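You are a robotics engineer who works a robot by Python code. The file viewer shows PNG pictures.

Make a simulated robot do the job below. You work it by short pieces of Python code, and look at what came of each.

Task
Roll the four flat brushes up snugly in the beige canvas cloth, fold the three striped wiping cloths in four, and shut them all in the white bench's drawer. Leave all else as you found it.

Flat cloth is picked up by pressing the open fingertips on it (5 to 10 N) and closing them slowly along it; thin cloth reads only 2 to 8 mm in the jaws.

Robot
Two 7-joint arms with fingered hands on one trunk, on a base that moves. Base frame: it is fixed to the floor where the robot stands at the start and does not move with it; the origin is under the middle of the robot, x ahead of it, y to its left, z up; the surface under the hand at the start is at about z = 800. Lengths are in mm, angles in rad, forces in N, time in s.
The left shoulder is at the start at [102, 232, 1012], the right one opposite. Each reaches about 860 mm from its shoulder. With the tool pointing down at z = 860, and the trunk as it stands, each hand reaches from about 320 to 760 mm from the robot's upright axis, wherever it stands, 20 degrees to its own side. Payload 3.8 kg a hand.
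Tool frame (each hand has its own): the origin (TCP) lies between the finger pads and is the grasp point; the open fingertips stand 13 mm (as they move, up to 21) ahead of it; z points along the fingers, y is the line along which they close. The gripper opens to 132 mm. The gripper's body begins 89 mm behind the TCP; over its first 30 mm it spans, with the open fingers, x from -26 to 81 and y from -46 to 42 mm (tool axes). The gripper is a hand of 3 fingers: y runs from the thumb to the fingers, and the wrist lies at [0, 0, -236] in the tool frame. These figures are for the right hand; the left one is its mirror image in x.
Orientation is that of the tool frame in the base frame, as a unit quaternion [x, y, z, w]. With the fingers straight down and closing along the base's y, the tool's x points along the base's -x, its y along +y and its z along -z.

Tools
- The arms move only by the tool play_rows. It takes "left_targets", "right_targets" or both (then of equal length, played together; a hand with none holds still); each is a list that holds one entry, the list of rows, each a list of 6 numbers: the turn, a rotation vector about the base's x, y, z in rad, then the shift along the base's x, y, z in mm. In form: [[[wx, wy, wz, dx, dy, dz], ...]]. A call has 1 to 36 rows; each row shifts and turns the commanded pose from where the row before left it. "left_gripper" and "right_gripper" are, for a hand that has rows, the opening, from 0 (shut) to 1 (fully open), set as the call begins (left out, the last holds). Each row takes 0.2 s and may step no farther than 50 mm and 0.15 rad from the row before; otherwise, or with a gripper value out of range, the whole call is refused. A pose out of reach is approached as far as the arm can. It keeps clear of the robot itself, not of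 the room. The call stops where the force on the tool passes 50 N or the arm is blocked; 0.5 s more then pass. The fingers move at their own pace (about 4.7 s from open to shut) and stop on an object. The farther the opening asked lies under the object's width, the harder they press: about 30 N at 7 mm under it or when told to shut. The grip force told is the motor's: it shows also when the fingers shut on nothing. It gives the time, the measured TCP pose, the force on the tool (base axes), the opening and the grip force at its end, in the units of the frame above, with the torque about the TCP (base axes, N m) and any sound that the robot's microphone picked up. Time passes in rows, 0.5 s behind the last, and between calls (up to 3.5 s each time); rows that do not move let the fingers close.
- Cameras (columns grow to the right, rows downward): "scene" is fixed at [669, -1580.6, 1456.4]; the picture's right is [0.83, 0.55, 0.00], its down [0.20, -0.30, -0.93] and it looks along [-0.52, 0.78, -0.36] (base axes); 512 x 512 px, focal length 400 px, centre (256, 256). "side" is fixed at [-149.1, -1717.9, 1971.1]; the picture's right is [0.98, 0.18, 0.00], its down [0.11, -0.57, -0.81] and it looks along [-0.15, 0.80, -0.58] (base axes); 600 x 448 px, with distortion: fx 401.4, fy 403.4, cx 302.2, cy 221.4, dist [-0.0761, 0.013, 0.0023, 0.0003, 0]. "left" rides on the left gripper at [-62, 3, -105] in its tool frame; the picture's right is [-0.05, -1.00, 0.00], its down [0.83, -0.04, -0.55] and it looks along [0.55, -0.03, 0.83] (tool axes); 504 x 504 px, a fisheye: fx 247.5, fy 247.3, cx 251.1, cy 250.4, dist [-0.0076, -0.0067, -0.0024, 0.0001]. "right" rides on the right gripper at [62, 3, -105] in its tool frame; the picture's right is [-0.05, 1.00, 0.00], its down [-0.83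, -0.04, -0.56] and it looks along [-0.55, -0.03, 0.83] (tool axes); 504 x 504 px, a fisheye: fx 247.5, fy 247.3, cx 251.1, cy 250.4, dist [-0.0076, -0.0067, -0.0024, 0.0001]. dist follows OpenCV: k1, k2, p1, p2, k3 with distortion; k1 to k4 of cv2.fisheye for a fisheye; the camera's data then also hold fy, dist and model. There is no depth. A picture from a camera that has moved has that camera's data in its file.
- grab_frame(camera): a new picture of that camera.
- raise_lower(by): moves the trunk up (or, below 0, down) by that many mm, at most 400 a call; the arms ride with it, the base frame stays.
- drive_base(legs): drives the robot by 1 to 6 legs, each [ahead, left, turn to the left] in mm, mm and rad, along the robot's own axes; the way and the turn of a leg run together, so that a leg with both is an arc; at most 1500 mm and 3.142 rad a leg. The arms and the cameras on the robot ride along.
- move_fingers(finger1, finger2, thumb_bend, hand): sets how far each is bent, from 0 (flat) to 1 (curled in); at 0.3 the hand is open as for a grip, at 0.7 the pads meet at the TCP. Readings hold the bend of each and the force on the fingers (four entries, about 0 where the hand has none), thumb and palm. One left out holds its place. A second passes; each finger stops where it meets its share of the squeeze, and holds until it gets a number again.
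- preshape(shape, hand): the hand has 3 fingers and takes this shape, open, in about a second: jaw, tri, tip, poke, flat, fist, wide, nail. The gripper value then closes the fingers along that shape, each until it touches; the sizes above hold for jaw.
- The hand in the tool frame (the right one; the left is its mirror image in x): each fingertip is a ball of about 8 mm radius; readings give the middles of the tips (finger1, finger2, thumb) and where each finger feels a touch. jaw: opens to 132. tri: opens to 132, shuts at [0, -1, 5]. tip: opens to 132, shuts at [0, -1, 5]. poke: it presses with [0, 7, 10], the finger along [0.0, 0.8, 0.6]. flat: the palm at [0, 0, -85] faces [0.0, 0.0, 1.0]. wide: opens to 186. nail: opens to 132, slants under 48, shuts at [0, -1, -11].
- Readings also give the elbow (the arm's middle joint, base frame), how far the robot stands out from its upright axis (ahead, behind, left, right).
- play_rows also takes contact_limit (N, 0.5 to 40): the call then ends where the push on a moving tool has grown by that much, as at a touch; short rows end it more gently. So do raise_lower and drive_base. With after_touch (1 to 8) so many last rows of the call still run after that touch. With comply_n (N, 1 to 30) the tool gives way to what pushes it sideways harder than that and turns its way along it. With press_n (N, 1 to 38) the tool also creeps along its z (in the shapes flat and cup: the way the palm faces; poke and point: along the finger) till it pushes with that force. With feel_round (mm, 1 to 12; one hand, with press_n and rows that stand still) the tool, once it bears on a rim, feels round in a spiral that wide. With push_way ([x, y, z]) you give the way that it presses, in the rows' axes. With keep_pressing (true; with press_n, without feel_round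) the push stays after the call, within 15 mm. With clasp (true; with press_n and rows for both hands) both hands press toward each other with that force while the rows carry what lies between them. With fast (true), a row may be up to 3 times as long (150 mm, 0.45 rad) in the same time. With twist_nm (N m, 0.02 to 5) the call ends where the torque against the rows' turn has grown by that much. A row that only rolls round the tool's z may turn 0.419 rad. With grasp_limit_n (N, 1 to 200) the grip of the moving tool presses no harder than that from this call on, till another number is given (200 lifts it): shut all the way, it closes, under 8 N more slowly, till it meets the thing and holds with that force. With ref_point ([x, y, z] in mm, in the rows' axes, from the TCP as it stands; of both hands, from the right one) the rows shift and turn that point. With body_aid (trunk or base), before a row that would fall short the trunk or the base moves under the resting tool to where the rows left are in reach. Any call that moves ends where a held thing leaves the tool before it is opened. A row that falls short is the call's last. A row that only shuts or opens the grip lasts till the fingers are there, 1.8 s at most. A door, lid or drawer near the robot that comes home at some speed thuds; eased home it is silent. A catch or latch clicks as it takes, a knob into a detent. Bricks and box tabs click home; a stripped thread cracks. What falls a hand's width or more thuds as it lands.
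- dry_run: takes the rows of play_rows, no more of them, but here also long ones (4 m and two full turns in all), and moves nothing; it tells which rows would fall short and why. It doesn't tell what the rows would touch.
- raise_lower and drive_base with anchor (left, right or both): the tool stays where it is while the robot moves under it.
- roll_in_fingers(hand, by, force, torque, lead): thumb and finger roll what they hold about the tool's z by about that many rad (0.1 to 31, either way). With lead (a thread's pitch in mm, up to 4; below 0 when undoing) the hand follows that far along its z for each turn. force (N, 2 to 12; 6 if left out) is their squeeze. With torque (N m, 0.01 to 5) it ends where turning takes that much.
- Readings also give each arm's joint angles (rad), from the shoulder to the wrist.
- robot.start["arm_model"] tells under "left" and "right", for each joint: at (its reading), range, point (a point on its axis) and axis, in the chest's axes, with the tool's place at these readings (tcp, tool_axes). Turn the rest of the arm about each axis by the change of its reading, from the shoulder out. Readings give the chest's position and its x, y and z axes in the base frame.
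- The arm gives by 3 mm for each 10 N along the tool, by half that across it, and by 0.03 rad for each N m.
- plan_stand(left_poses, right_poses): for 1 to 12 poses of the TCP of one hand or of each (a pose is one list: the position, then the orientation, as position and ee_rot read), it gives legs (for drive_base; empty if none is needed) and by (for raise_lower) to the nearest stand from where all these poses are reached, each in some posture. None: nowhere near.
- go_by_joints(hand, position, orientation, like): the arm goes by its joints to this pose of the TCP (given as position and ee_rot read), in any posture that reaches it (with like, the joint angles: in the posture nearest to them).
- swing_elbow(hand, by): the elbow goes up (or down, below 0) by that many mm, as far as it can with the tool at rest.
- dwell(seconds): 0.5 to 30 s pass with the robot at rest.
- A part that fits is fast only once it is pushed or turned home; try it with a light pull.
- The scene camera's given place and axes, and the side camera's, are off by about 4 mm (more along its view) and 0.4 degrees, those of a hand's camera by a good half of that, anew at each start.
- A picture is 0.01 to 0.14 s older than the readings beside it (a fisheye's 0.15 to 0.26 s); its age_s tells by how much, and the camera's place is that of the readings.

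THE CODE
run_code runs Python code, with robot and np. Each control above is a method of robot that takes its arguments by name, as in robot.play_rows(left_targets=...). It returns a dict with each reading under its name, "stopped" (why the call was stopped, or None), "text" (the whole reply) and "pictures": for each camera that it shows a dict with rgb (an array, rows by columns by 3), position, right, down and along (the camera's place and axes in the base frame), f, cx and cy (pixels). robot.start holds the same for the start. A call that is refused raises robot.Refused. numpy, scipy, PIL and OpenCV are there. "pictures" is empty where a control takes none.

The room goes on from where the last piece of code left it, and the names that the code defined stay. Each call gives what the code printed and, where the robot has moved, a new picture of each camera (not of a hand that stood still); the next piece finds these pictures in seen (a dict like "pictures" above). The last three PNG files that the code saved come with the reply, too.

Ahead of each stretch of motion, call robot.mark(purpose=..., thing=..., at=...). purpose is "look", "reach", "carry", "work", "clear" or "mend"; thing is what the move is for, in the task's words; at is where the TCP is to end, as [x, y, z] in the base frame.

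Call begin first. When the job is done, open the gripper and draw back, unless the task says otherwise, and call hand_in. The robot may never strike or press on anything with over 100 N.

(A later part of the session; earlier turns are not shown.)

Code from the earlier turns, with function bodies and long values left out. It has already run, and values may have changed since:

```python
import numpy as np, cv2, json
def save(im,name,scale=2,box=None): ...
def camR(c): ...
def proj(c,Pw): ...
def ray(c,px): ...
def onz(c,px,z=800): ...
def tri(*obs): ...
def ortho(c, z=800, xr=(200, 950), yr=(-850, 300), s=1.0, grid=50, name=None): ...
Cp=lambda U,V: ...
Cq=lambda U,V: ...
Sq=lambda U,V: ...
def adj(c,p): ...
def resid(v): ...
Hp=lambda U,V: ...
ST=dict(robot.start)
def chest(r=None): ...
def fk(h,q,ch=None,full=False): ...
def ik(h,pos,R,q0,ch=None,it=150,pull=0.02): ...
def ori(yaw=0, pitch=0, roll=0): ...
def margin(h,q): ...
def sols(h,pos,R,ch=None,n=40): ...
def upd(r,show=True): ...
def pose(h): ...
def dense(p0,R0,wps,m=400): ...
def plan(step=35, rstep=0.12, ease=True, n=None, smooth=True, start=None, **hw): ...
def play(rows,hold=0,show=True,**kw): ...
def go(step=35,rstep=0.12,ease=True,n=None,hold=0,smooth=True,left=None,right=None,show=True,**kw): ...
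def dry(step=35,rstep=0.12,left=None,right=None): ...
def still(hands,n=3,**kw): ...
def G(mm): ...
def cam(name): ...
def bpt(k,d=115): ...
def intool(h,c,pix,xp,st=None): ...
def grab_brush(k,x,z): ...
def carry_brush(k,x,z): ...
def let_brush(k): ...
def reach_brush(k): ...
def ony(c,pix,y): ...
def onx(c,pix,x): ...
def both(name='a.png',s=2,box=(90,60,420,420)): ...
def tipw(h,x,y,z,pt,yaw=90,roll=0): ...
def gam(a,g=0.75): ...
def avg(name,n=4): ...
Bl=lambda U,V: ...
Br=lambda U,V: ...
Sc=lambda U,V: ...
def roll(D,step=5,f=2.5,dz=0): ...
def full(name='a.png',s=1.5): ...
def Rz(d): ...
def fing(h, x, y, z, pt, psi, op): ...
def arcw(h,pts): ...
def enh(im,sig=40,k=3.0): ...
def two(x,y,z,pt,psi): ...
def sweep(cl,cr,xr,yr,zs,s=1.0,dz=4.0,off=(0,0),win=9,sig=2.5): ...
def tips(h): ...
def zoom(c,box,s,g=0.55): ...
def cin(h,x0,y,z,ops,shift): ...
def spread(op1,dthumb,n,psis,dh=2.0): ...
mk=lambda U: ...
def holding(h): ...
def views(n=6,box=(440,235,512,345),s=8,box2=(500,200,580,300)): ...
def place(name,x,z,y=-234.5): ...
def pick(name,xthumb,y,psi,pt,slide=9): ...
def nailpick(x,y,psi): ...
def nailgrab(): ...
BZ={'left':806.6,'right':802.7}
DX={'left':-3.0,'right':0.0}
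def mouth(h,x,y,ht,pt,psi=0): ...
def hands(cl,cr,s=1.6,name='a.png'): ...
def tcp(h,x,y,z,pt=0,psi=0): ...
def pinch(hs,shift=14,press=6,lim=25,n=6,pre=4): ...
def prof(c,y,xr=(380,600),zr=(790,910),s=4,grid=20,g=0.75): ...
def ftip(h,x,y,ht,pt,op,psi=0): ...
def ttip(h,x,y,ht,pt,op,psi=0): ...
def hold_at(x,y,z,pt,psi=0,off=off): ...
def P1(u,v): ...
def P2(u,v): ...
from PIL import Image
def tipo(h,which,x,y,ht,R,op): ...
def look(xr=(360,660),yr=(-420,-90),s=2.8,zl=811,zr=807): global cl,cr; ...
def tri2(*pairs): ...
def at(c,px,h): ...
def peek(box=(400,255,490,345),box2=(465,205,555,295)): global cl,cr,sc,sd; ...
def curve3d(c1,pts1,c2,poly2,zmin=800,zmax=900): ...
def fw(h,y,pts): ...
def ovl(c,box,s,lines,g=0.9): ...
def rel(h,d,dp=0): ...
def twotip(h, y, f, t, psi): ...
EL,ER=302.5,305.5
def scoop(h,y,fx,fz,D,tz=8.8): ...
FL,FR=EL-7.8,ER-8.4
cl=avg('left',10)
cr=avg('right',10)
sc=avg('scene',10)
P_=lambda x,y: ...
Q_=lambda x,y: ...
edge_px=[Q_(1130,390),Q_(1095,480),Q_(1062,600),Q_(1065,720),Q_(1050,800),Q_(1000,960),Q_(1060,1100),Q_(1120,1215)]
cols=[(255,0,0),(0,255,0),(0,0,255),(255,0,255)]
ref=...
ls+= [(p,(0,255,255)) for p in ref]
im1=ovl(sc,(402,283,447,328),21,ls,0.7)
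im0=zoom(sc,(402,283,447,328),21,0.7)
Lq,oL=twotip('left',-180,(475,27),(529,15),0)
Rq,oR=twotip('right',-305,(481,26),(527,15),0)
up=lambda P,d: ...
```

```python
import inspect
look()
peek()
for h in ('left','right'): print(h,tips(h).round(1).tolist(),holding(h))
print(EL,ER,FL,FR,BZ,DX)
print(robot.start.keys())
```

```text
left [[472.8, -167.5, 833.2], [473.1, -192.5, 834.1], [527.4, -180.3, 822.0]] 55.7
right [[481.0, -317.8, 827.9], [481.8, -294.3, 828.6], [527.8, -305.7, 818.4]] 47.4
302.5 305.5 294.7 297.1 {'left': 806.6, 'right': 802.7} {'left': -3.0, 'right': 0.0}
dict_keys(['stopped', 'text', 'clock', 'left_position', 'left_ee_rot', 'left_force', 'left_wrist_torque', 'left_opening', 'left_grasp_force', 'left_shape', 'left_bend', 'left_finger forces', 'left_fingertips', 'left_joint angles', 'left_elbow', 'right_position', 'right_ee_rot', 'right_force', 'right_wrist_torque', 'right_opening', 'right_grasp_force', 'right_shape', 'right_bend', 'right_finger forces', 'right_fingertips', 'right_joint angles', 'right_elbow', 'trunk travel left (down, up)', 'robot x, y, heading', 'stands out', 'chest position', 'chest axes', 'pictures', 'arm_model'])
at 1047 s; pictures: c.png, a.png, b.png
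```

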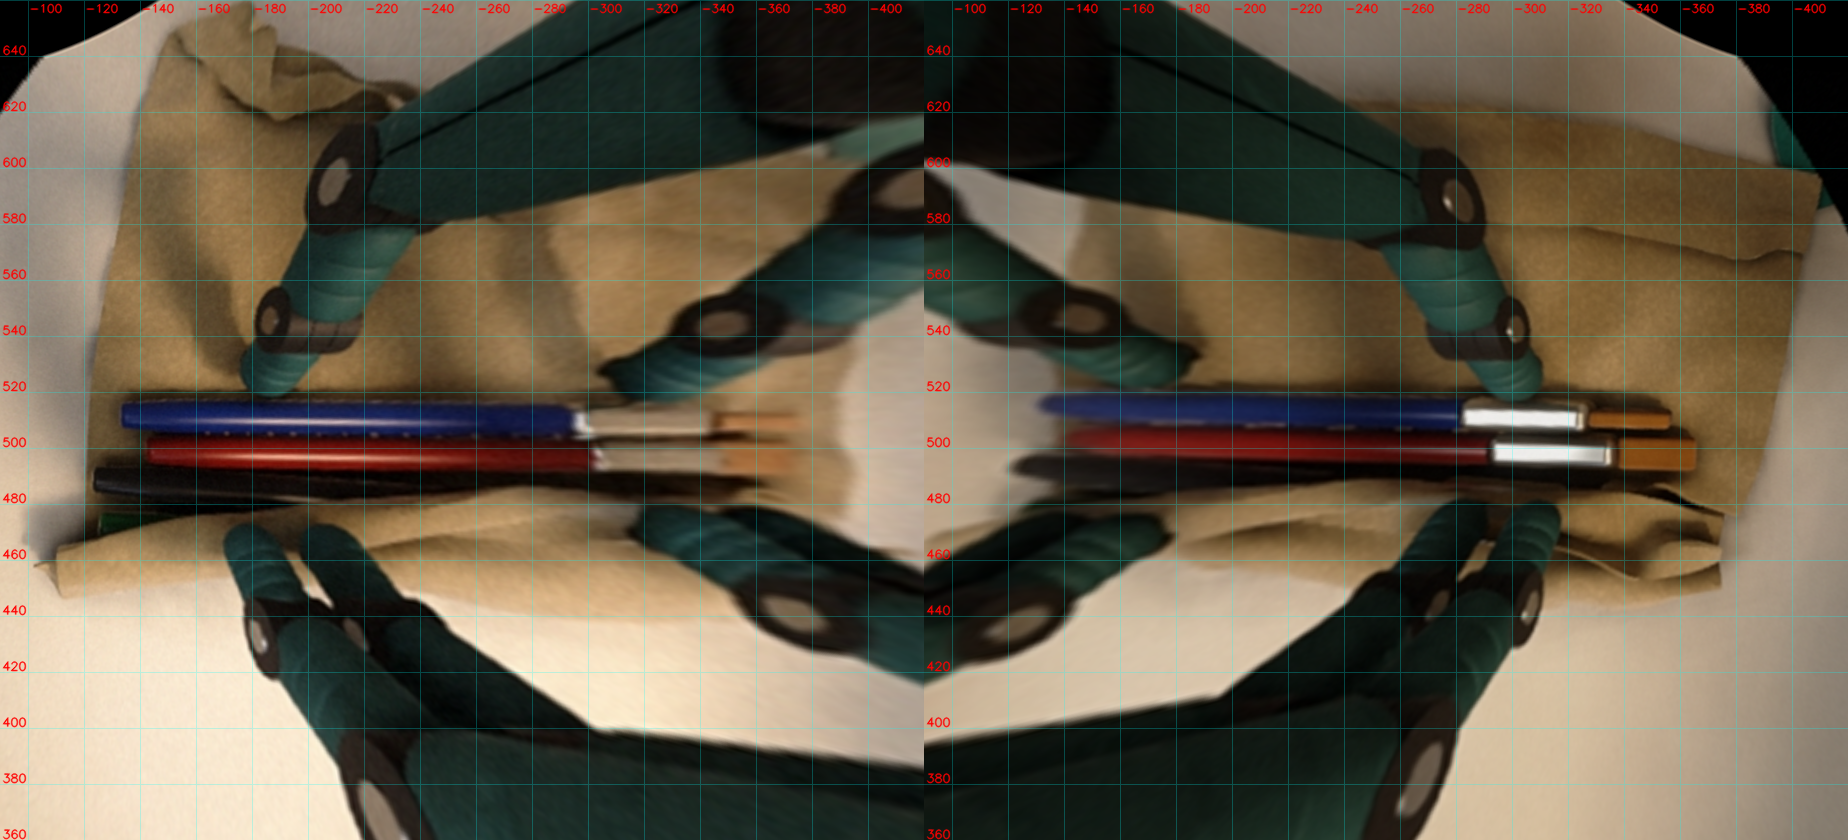

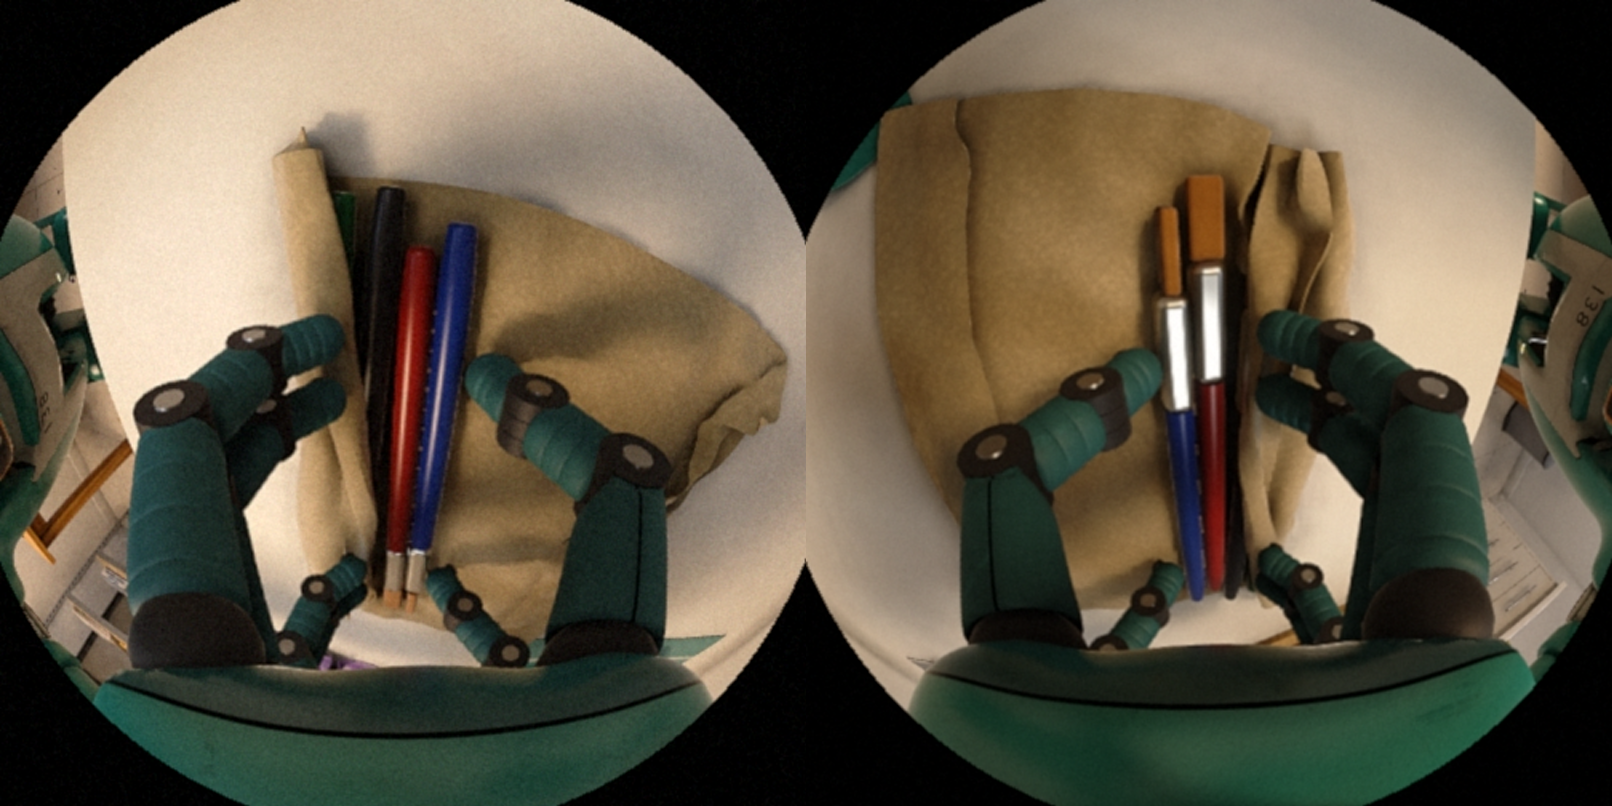

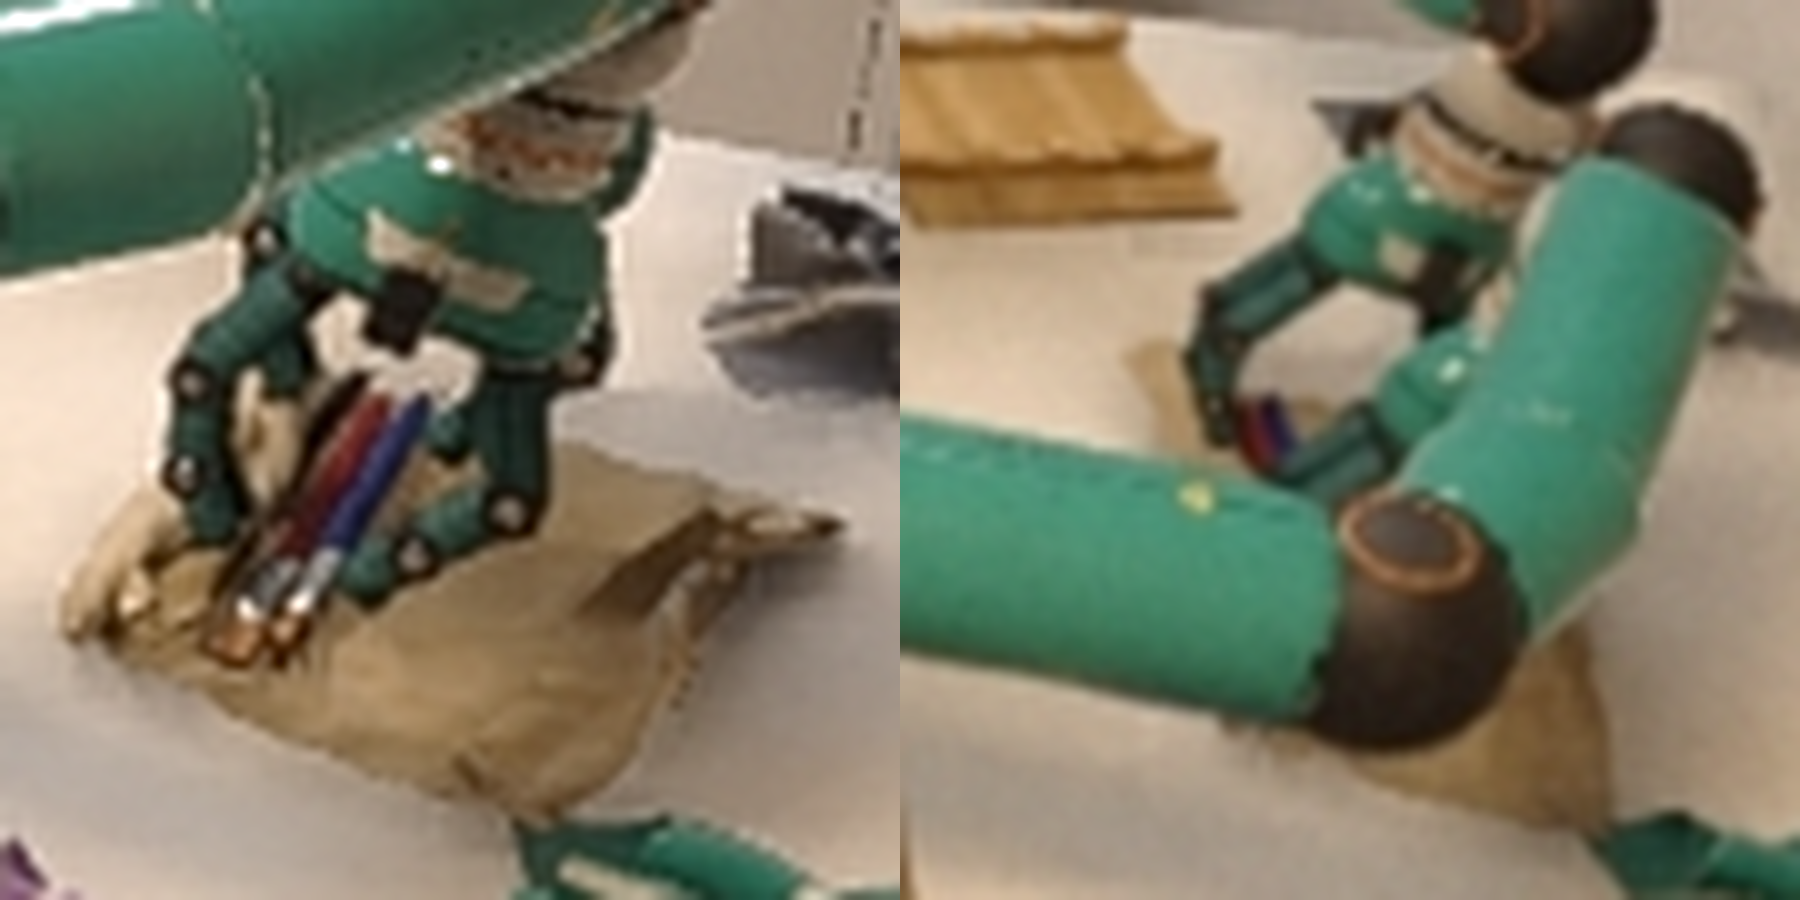

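```python
cl=avg('left',6); cr=avg('right',6)
a=zoom(cl,(150,70,290,400),4.2,0.75); b=zoom(cr,(220,70,360,400),4.2,0.75)
Image.fromarray(np.hstack([a,b])).save('a.png')
sc=avg('scene',8)
Image.fromarray(zoom(sc,(400,290,450,335),22,0.8)).save('b.png')
```

```text
at 1047 s; pictures: a.png, b.png
```

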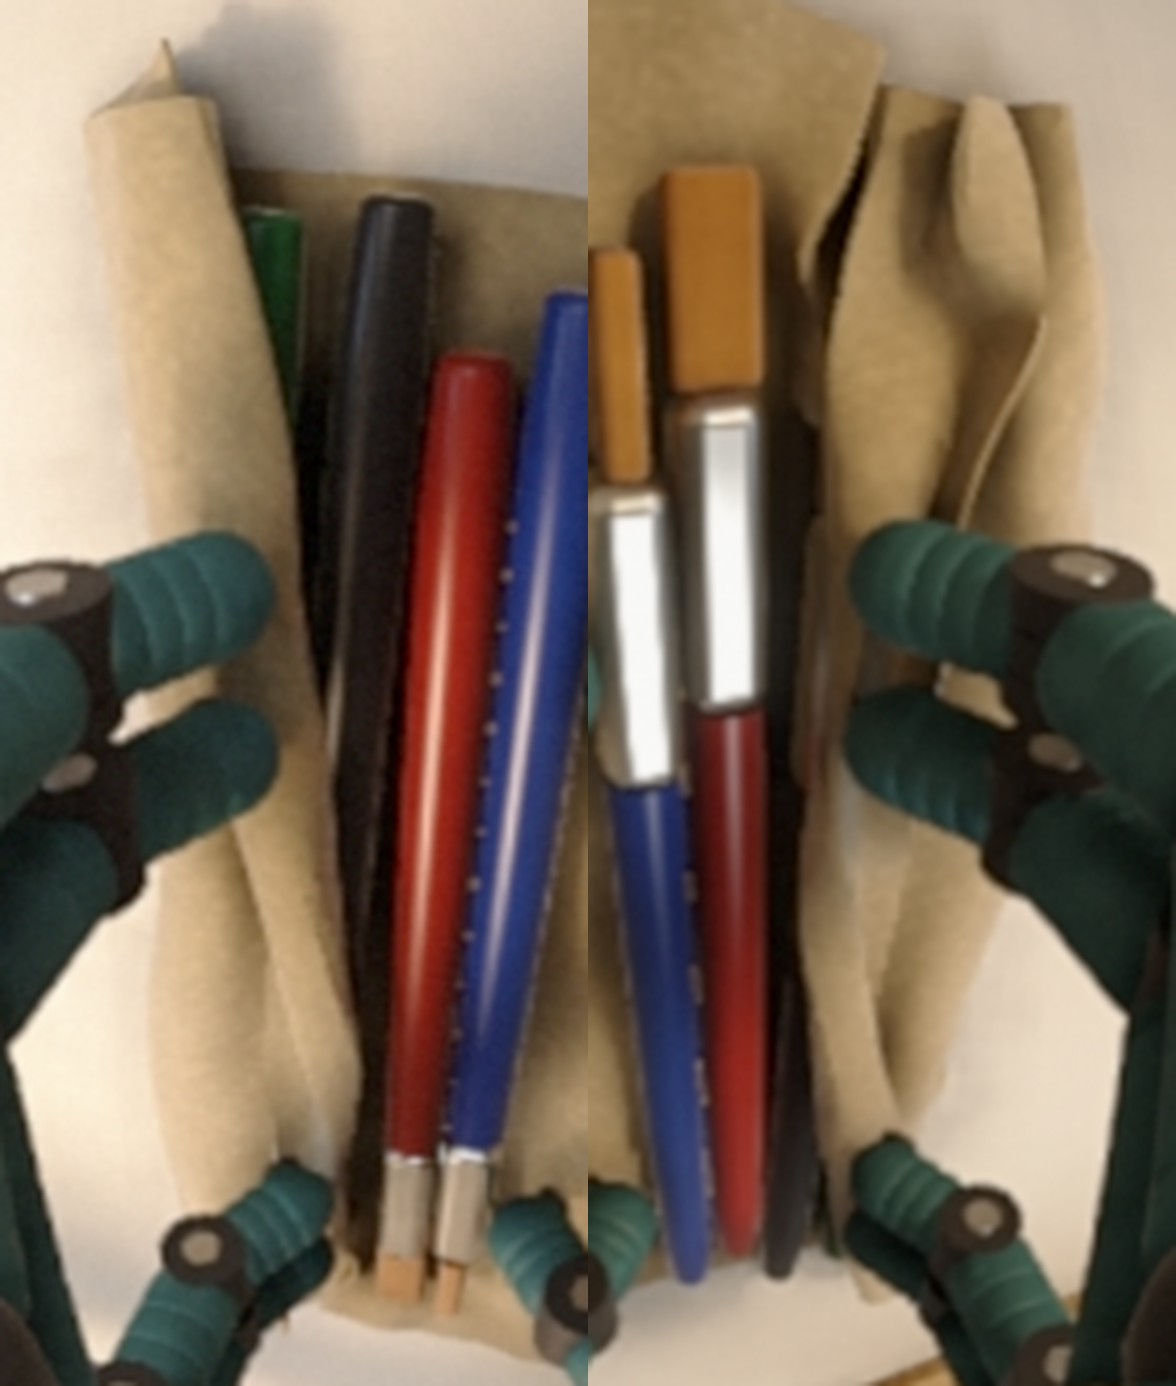

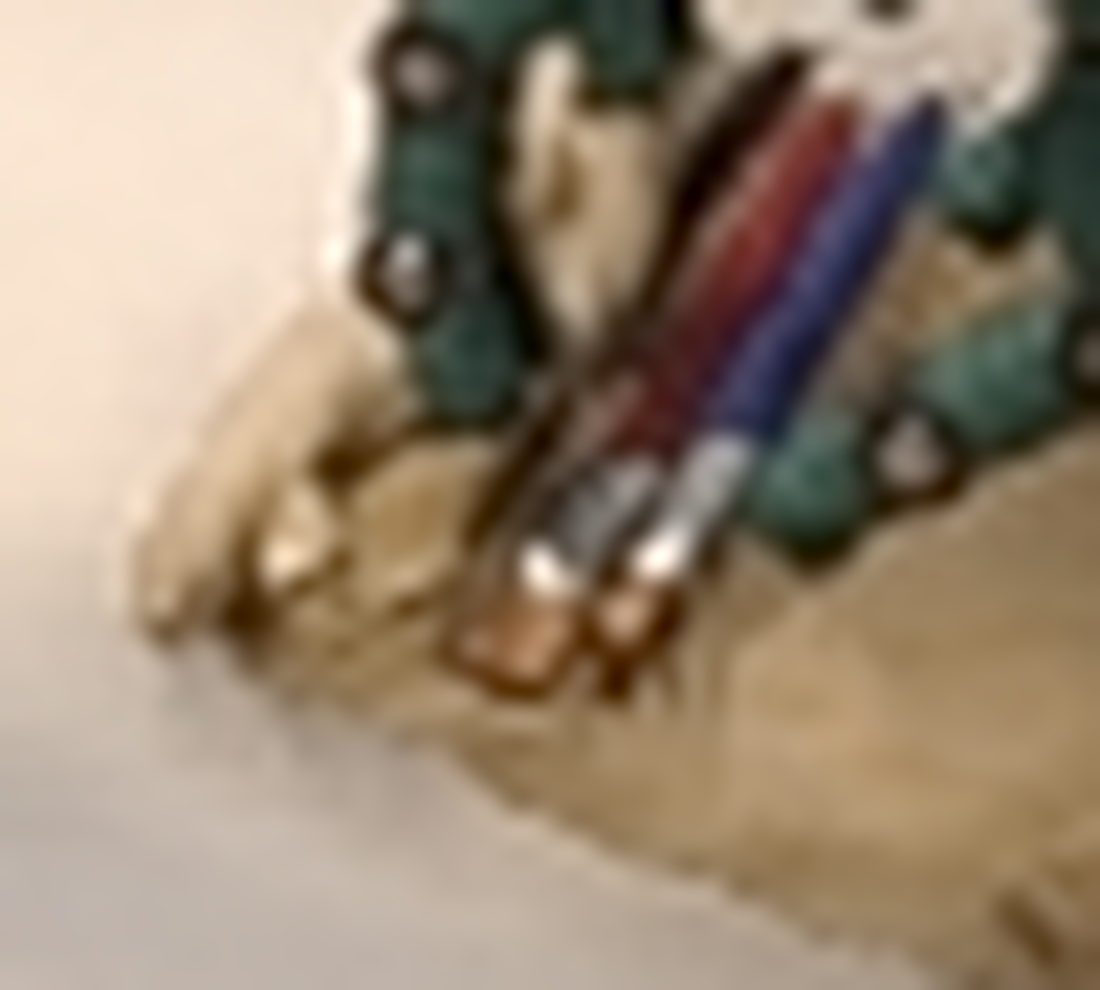

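```python
robot.mark(purpose='mend',thing='beige canvas cloth',at=[505,-240,822])
(Pl,opl)=twotip('left',-180,(477,23.5),(530.5,12.5),0)
(Pr,opr)=twotip('right',-306,(481,22.5),(527.8,13),0)
print(opl,opr)
go(left=[Pl],right=[Pr],n=3,hold=2,ease=False)
for h in ('left','right'): print(h,(tips(h)-[DX[h],0,BZ[h]]).round(1).tolist(),ST[h+'_finger forces'],ST[h+'_force'])
```

```text
37.81913584083878 30.954476229982834
t=1048.6 stop=None
 l p=[501.2, -179.4, 829.5] F=[-0.2, -0.6, 1.3] open=38.2 g=0.0
 r p=[505.5, -305.9, 824.7] F=[-0.5, -0.7, 0.1] open=29.8 g=0.1
left [[476.4, -166.9, 23.5], [476.8, -191.9, 24.2], [531.2, -179.3, 12.8]] [0.1, 0.1, 0.1, 0.0, 0.0, 0.1] [-0.2, -0.6, 1.3]
right [[481.6, -318.2, 21.6], [482.4, -294.7, 22.2], [528.6, -306.1, 13.1]] [0.0, 0.0, 0.0, 0.0, 0.1, 0.1] [-0.5, -0.7, 0.1]
at 1049 s; pictures: scene, left, side
```

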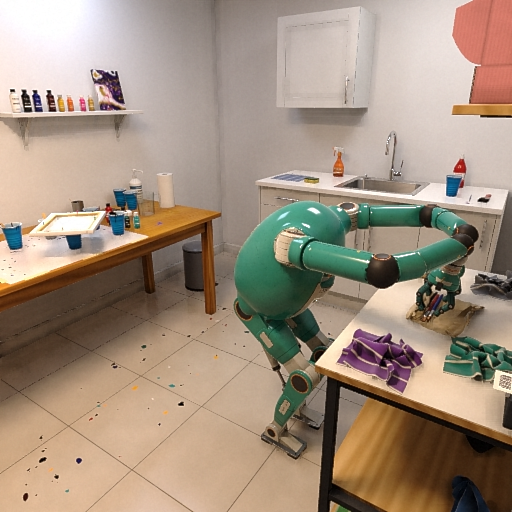

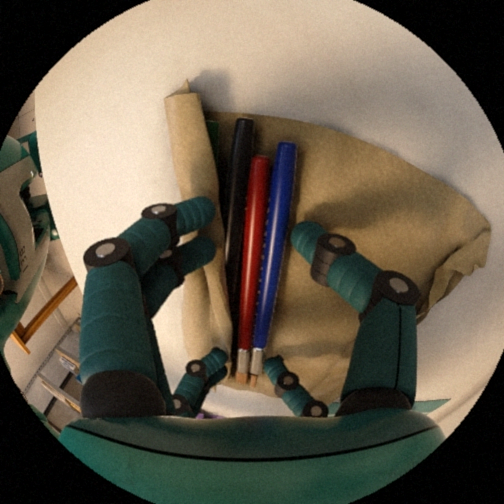

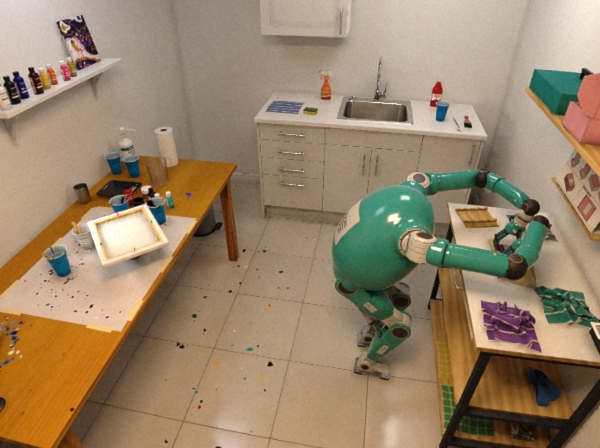

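```python
def rep():
    for h in ('left','right'): print(h,(tips(h)-[DX[h],0,BZ[h]]).round(1).tolist(),ST[h+'_finger forces'],ST[h+'_force'],holding(h))
(Pl,opl)=twotip('left',-180,(477,19.5),(531,11.5),0)
(Pr,opr)=twotip('right',-306,(480.5,18.5),(527,11.5),0)
go(left=[Pl],right=[Pr],n=3,hold=2,ease=False,show=False)
rep()
look()
```

```text
left [[476.8, -168.1, 18.8], [477.1, -193.1, 19.7], [532.1, -180.6, 11.4]] [0.0, 0.0, 0.1, 0.1, 0.0, 0.0] [-0.2, -0.2, 2.0] 55.7
right [[480.7, -317.8, 21.2], [481.4, -294.5, 20.7], [528.0, -305.8, 13.8]] [0.0, 0.0, 0.0, 0.0, 0.0, 0.1] [-0.6, -1.0, 2.8] 47.5
at 1050 s; pictures: scene, left, side, a.png, c.png
```

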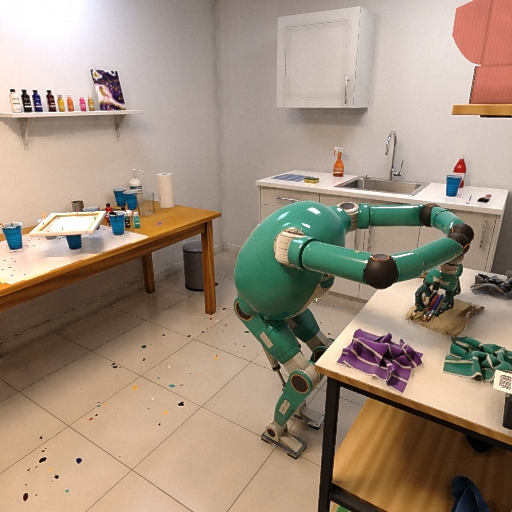

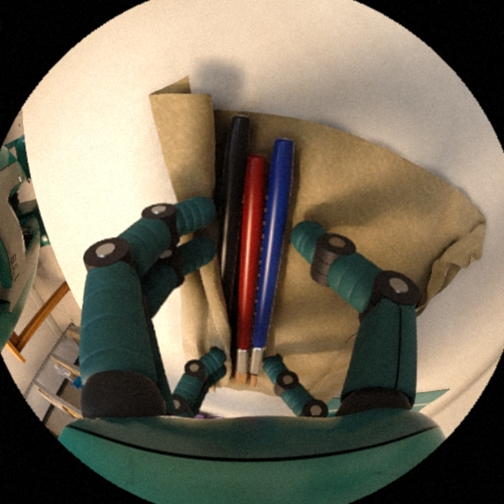

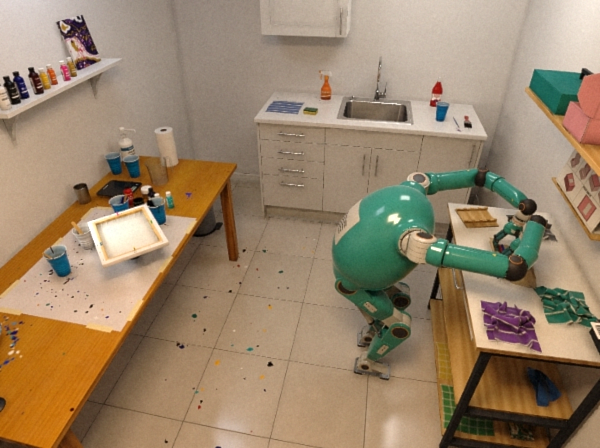

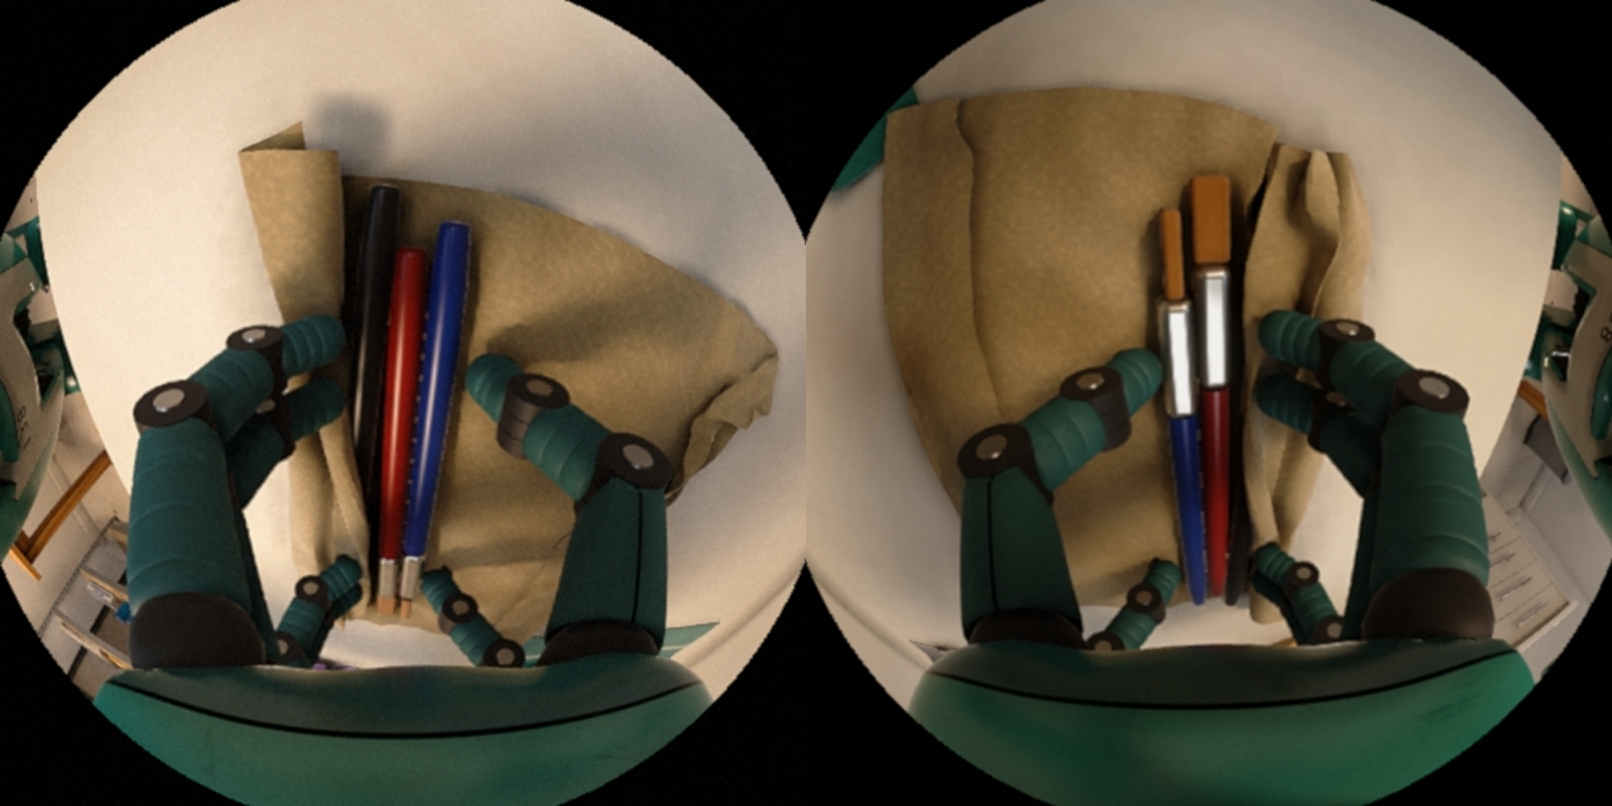

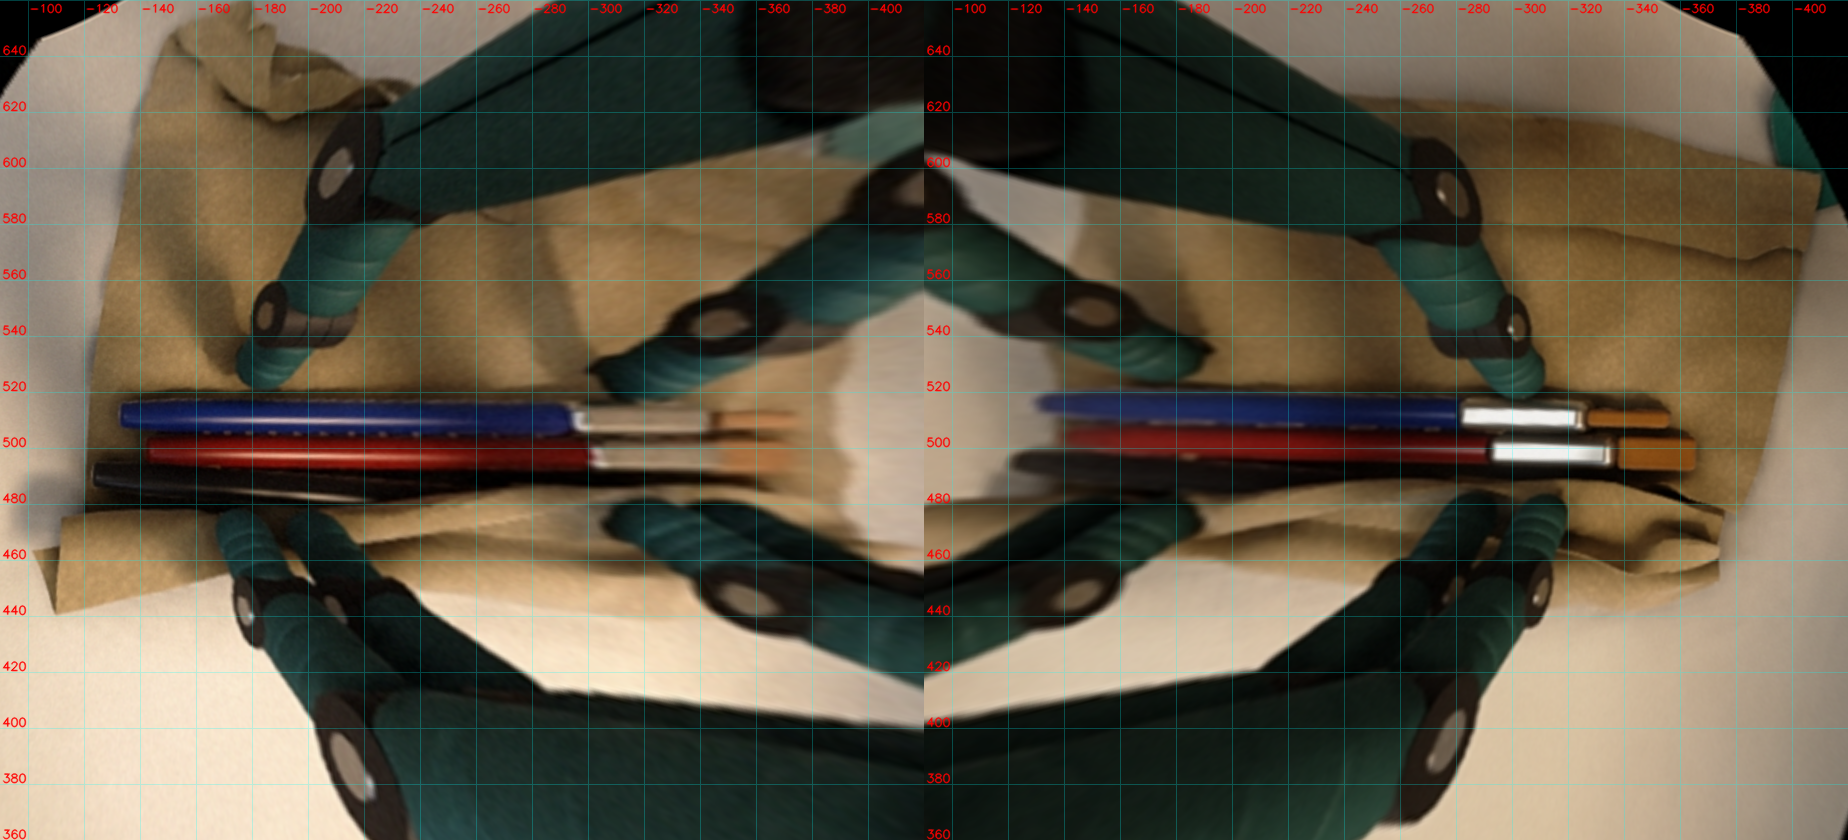

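```python
robot.mark(purpose='work',thing='beige canvas cloth',at=[512,-240,822])
(Pl,opl)=twotip('left',-180,(495,20),(531,12),0)
(Pr,opr)=twotip('right',-306,(497,19),(528,12.5),0)
print(opl,opr)
go(left=[Pl],right=[Pr],n=4,hold=2,ease=False,show=False,left_gripper=G(opl),right_gripper=G(opr))
rep()
look()
```

```text
20.078177829171548 14.874121929423708
left [[495.2, -168.3, 20.3], [495.8, -191.1, 19.7], [532.2, -179.6, 11.5]] [0.0, 0.0, 0.0, 0.0, 0.1, 0.0] [-0.6, -0.1, 0.9] 37.7
right [[501.5, -317.7, 19.4], [501.9, -294.2, 20.0], [520.2, -305.8, 16.7]] [1.9, 0.2, 0.0, 0.1, 0.8, 0.0] [0.4, -1.2, 4.5] 18.6
at 1051 s; pictures: scene, right, left, side, a.png, c.png
```

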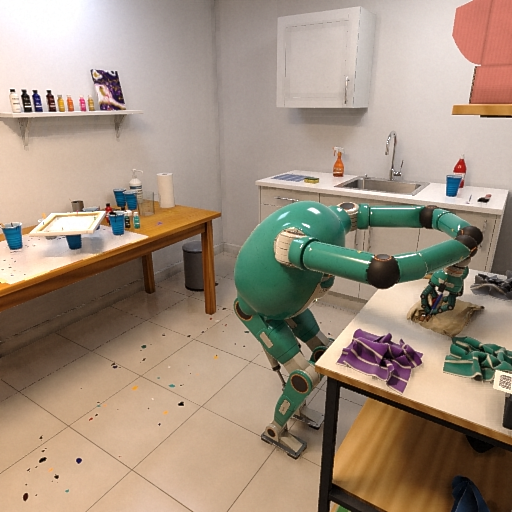

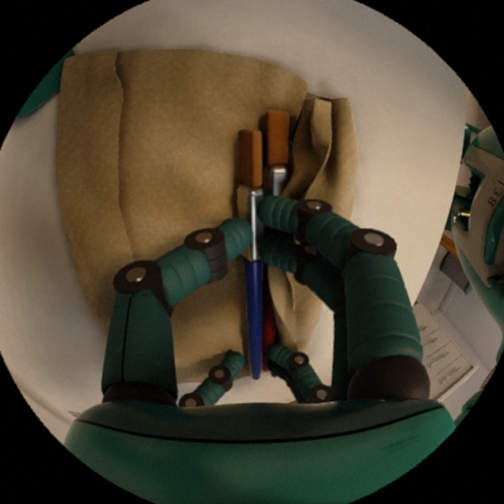

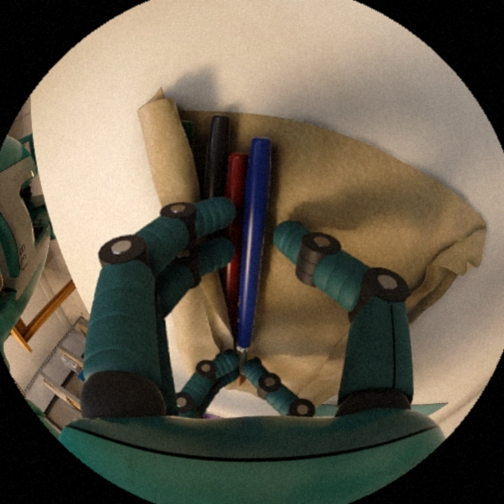

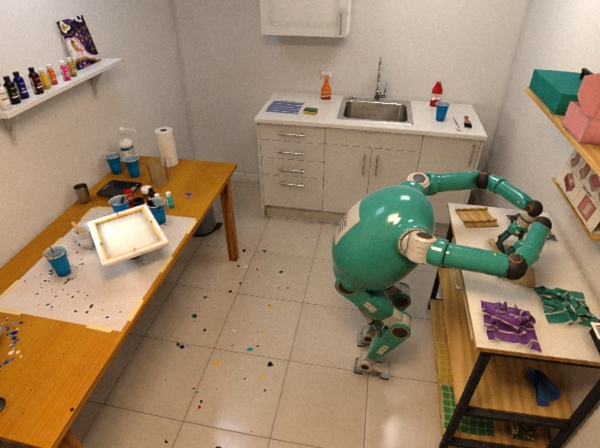

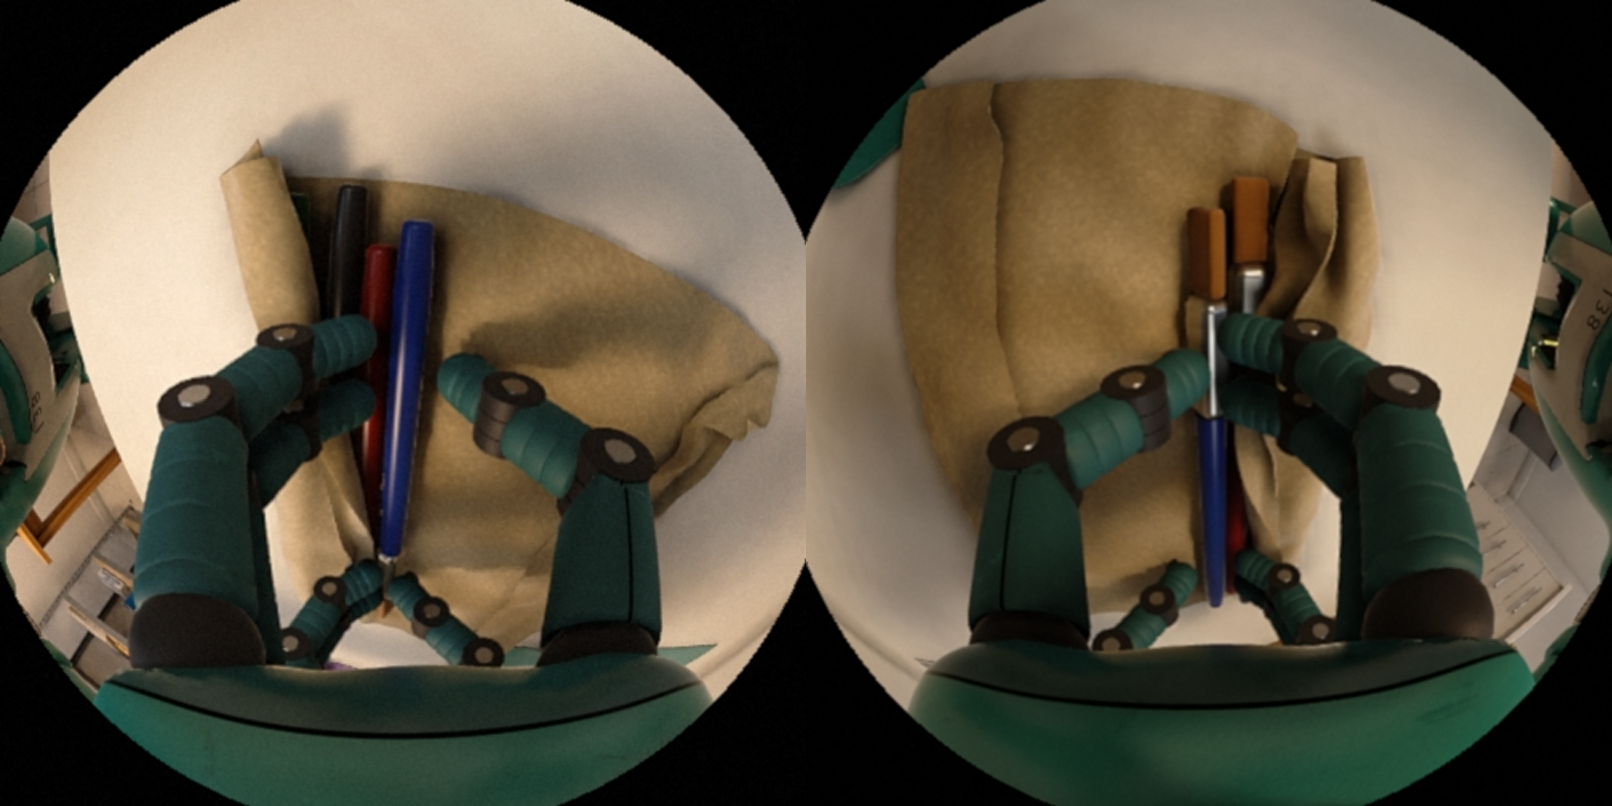

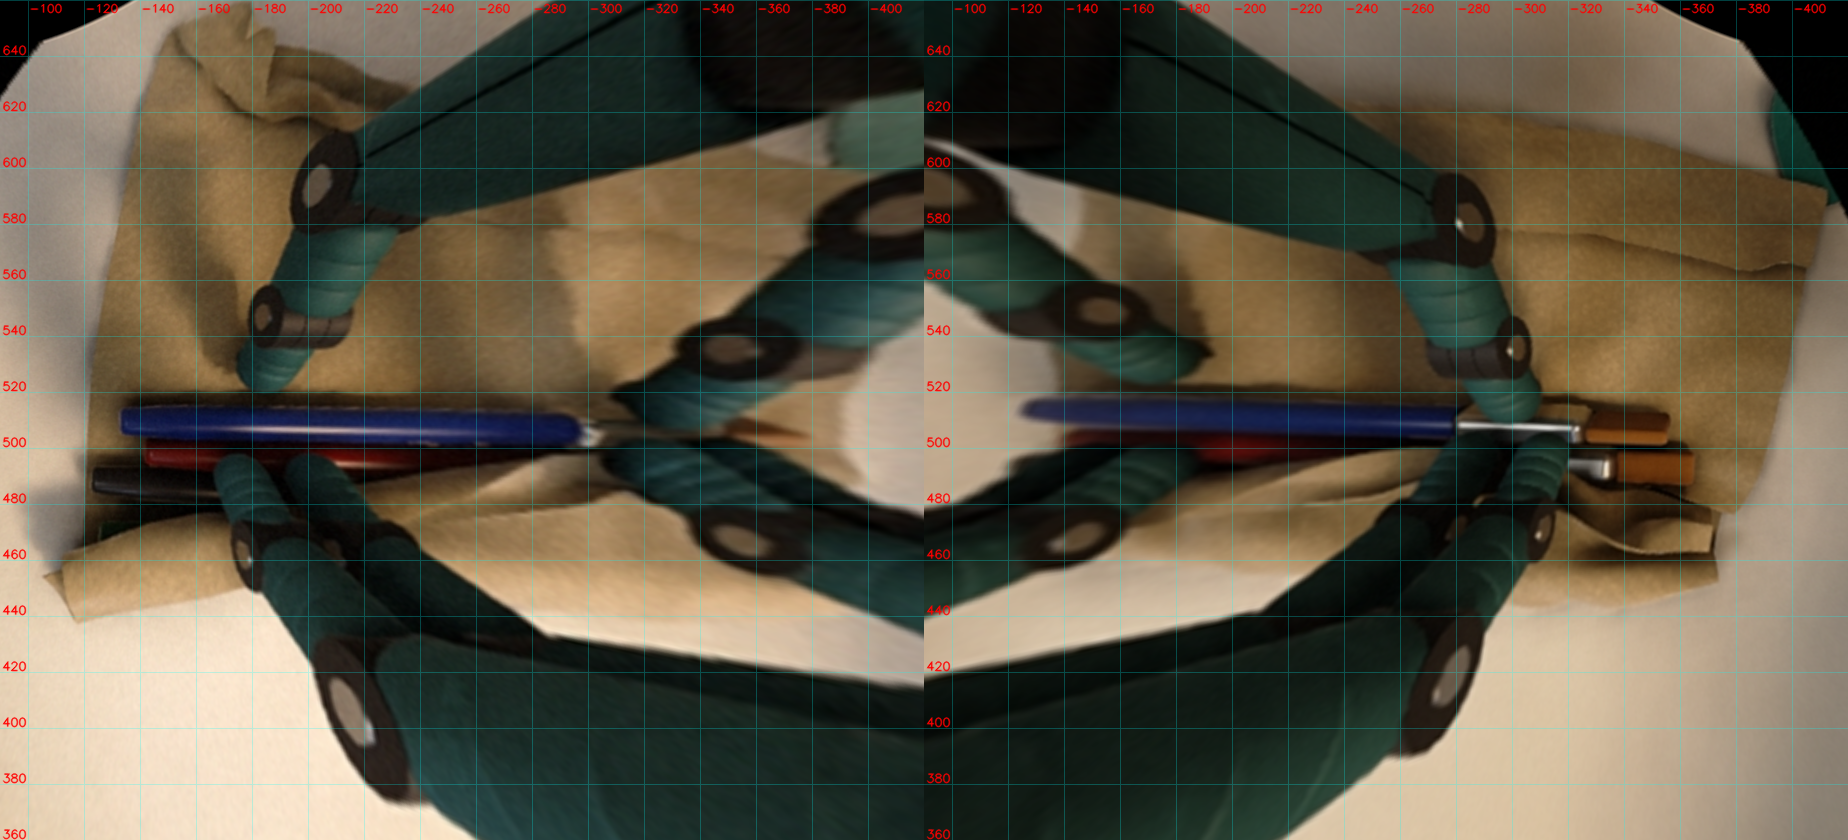

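```python
print({k:ST[k] for k in ST if k.startswith('right_') and 'joint' not in k})
print(ST['text'][:1500])
a=zoom(cl,(150,70,310,400),4.2,0.75); b=zoom(cr,(210,70,370,400),4.2,0.75)
Image.fromarray(np.hstack([a,b])).save('a.png')
sc=avg('scene',8)
Image.fromarray(zoom(sc,(400,290,450,335),22,0.8)).save('b.png')
```

```text
{'right_position': [512.7, -306.2, 823.1], 'right_ee_rot': [-0.701, 0.704, 0.082, -0.08], 'right_force': [0.4, -1.2, 4.5], 'right_wrist_torque': [0.18, -0.02, -0.06], 'right_opening': 11.2, 'right_grasp_force': 2.0, 'right_shape': 'jaw', 'right_bend': [0.69, 0.69, 0.68], 'right_finger forces': [1.9, 0.2, 0.0, 0.1, 0.8, 0.0], 'right_fingertips': [[11.6, 10.6, 3.5], [-11.9, 10.5, 2.9], [-0.4, -8.1, 1.9]], 'right_elbow': [402.0, -554.9, 1024.9], 'right_mean force': [0.67, -1.08, 4.21], 'right_touch': [[10.4, 7.5, 11.4], None, [-0.7, -2.6, 6.8]], 'right_still pressing with': 8}
clock: 1051.4
left_position: [511.4, -180.2, 826.8]
left_ee_rot: [0.702, -0.702, -0.085, 0.081]
left_force: [-0.6, -0.1, 0.9]
left_mean force: [-0.69, -0.14, 1.41]
left_wrist_torque: [0.02, -0.13, -0.01]
left_opening: 21.4
left_grasp_force: 0.1
left_shape: jaw
left_bend: [0.64, 0.64, 0.63]
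left_finger forces: [0.0, 0.0, 0.0, 0.0, 0.1, 0.0]
left_fingertips: [[-11.9, 18.7, 4.5], [10.9, 18.0, 4.8], [-0.6, -19.3, 4.3]]
left_joint angles: [2.108, 0.827, -1.276, 1.431, -1.286, 1.747, 1.108]
left_elbow: [401.1, 67.0, 1035.1]
right_position: [512.7, -306.2, 823.1]
right_ee_rot: [-0.701, 0.704, 0.082, -0.08]
right_force: [0.4, -1.2, 4.5]
right_mean force: [0.67, -1.08, 4.21]
right_wrist_torque: [0.18, -0.02, -0.06]
right_opening: 11.2
right_grasp_force: 2.0
right_shape: jaw
right_bend: [0.69, 0.69, 0.68]
right_finger forces: [1.9, 0.2, 0.0, 0.1, 0.8, 0.0]
right_fingertips: [[11.6, 10.6, 3.5], [-11.9, 10.5, 2.9], [-0.4, -8.1, 1.9]]
right_touch: [[10.4, 7.5, 11.4], -, [-0.7, -2.6, 6.8]]
right_joint angles: [2.086, 0.77, -1.229, 1.396, 1.813, -1.765, -2.023]
right_elbow: [402.0, -554.9, 1024.9]
left joints allow a turn about the tool's z of: [4.014, -1.92]
right joints allow a turn about the tool's z of: [5.585, -0.873]
trunk travel left (down, up): [-301.0, 180.0]
robot x, y, heading: [-14.0, -247.1, -0.005]
stands out: [640.0, 290.0, 380.0, 370.0]
chest position: [40.6, -250.0, 1002.1]
chest axes: [[0.8435, -0.0048, -0.537], [0.0057, 1.0, 0.0], [0.537, -0.0031, 0.8436]]
at 1051 s; pictures: a.png, b.png
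```

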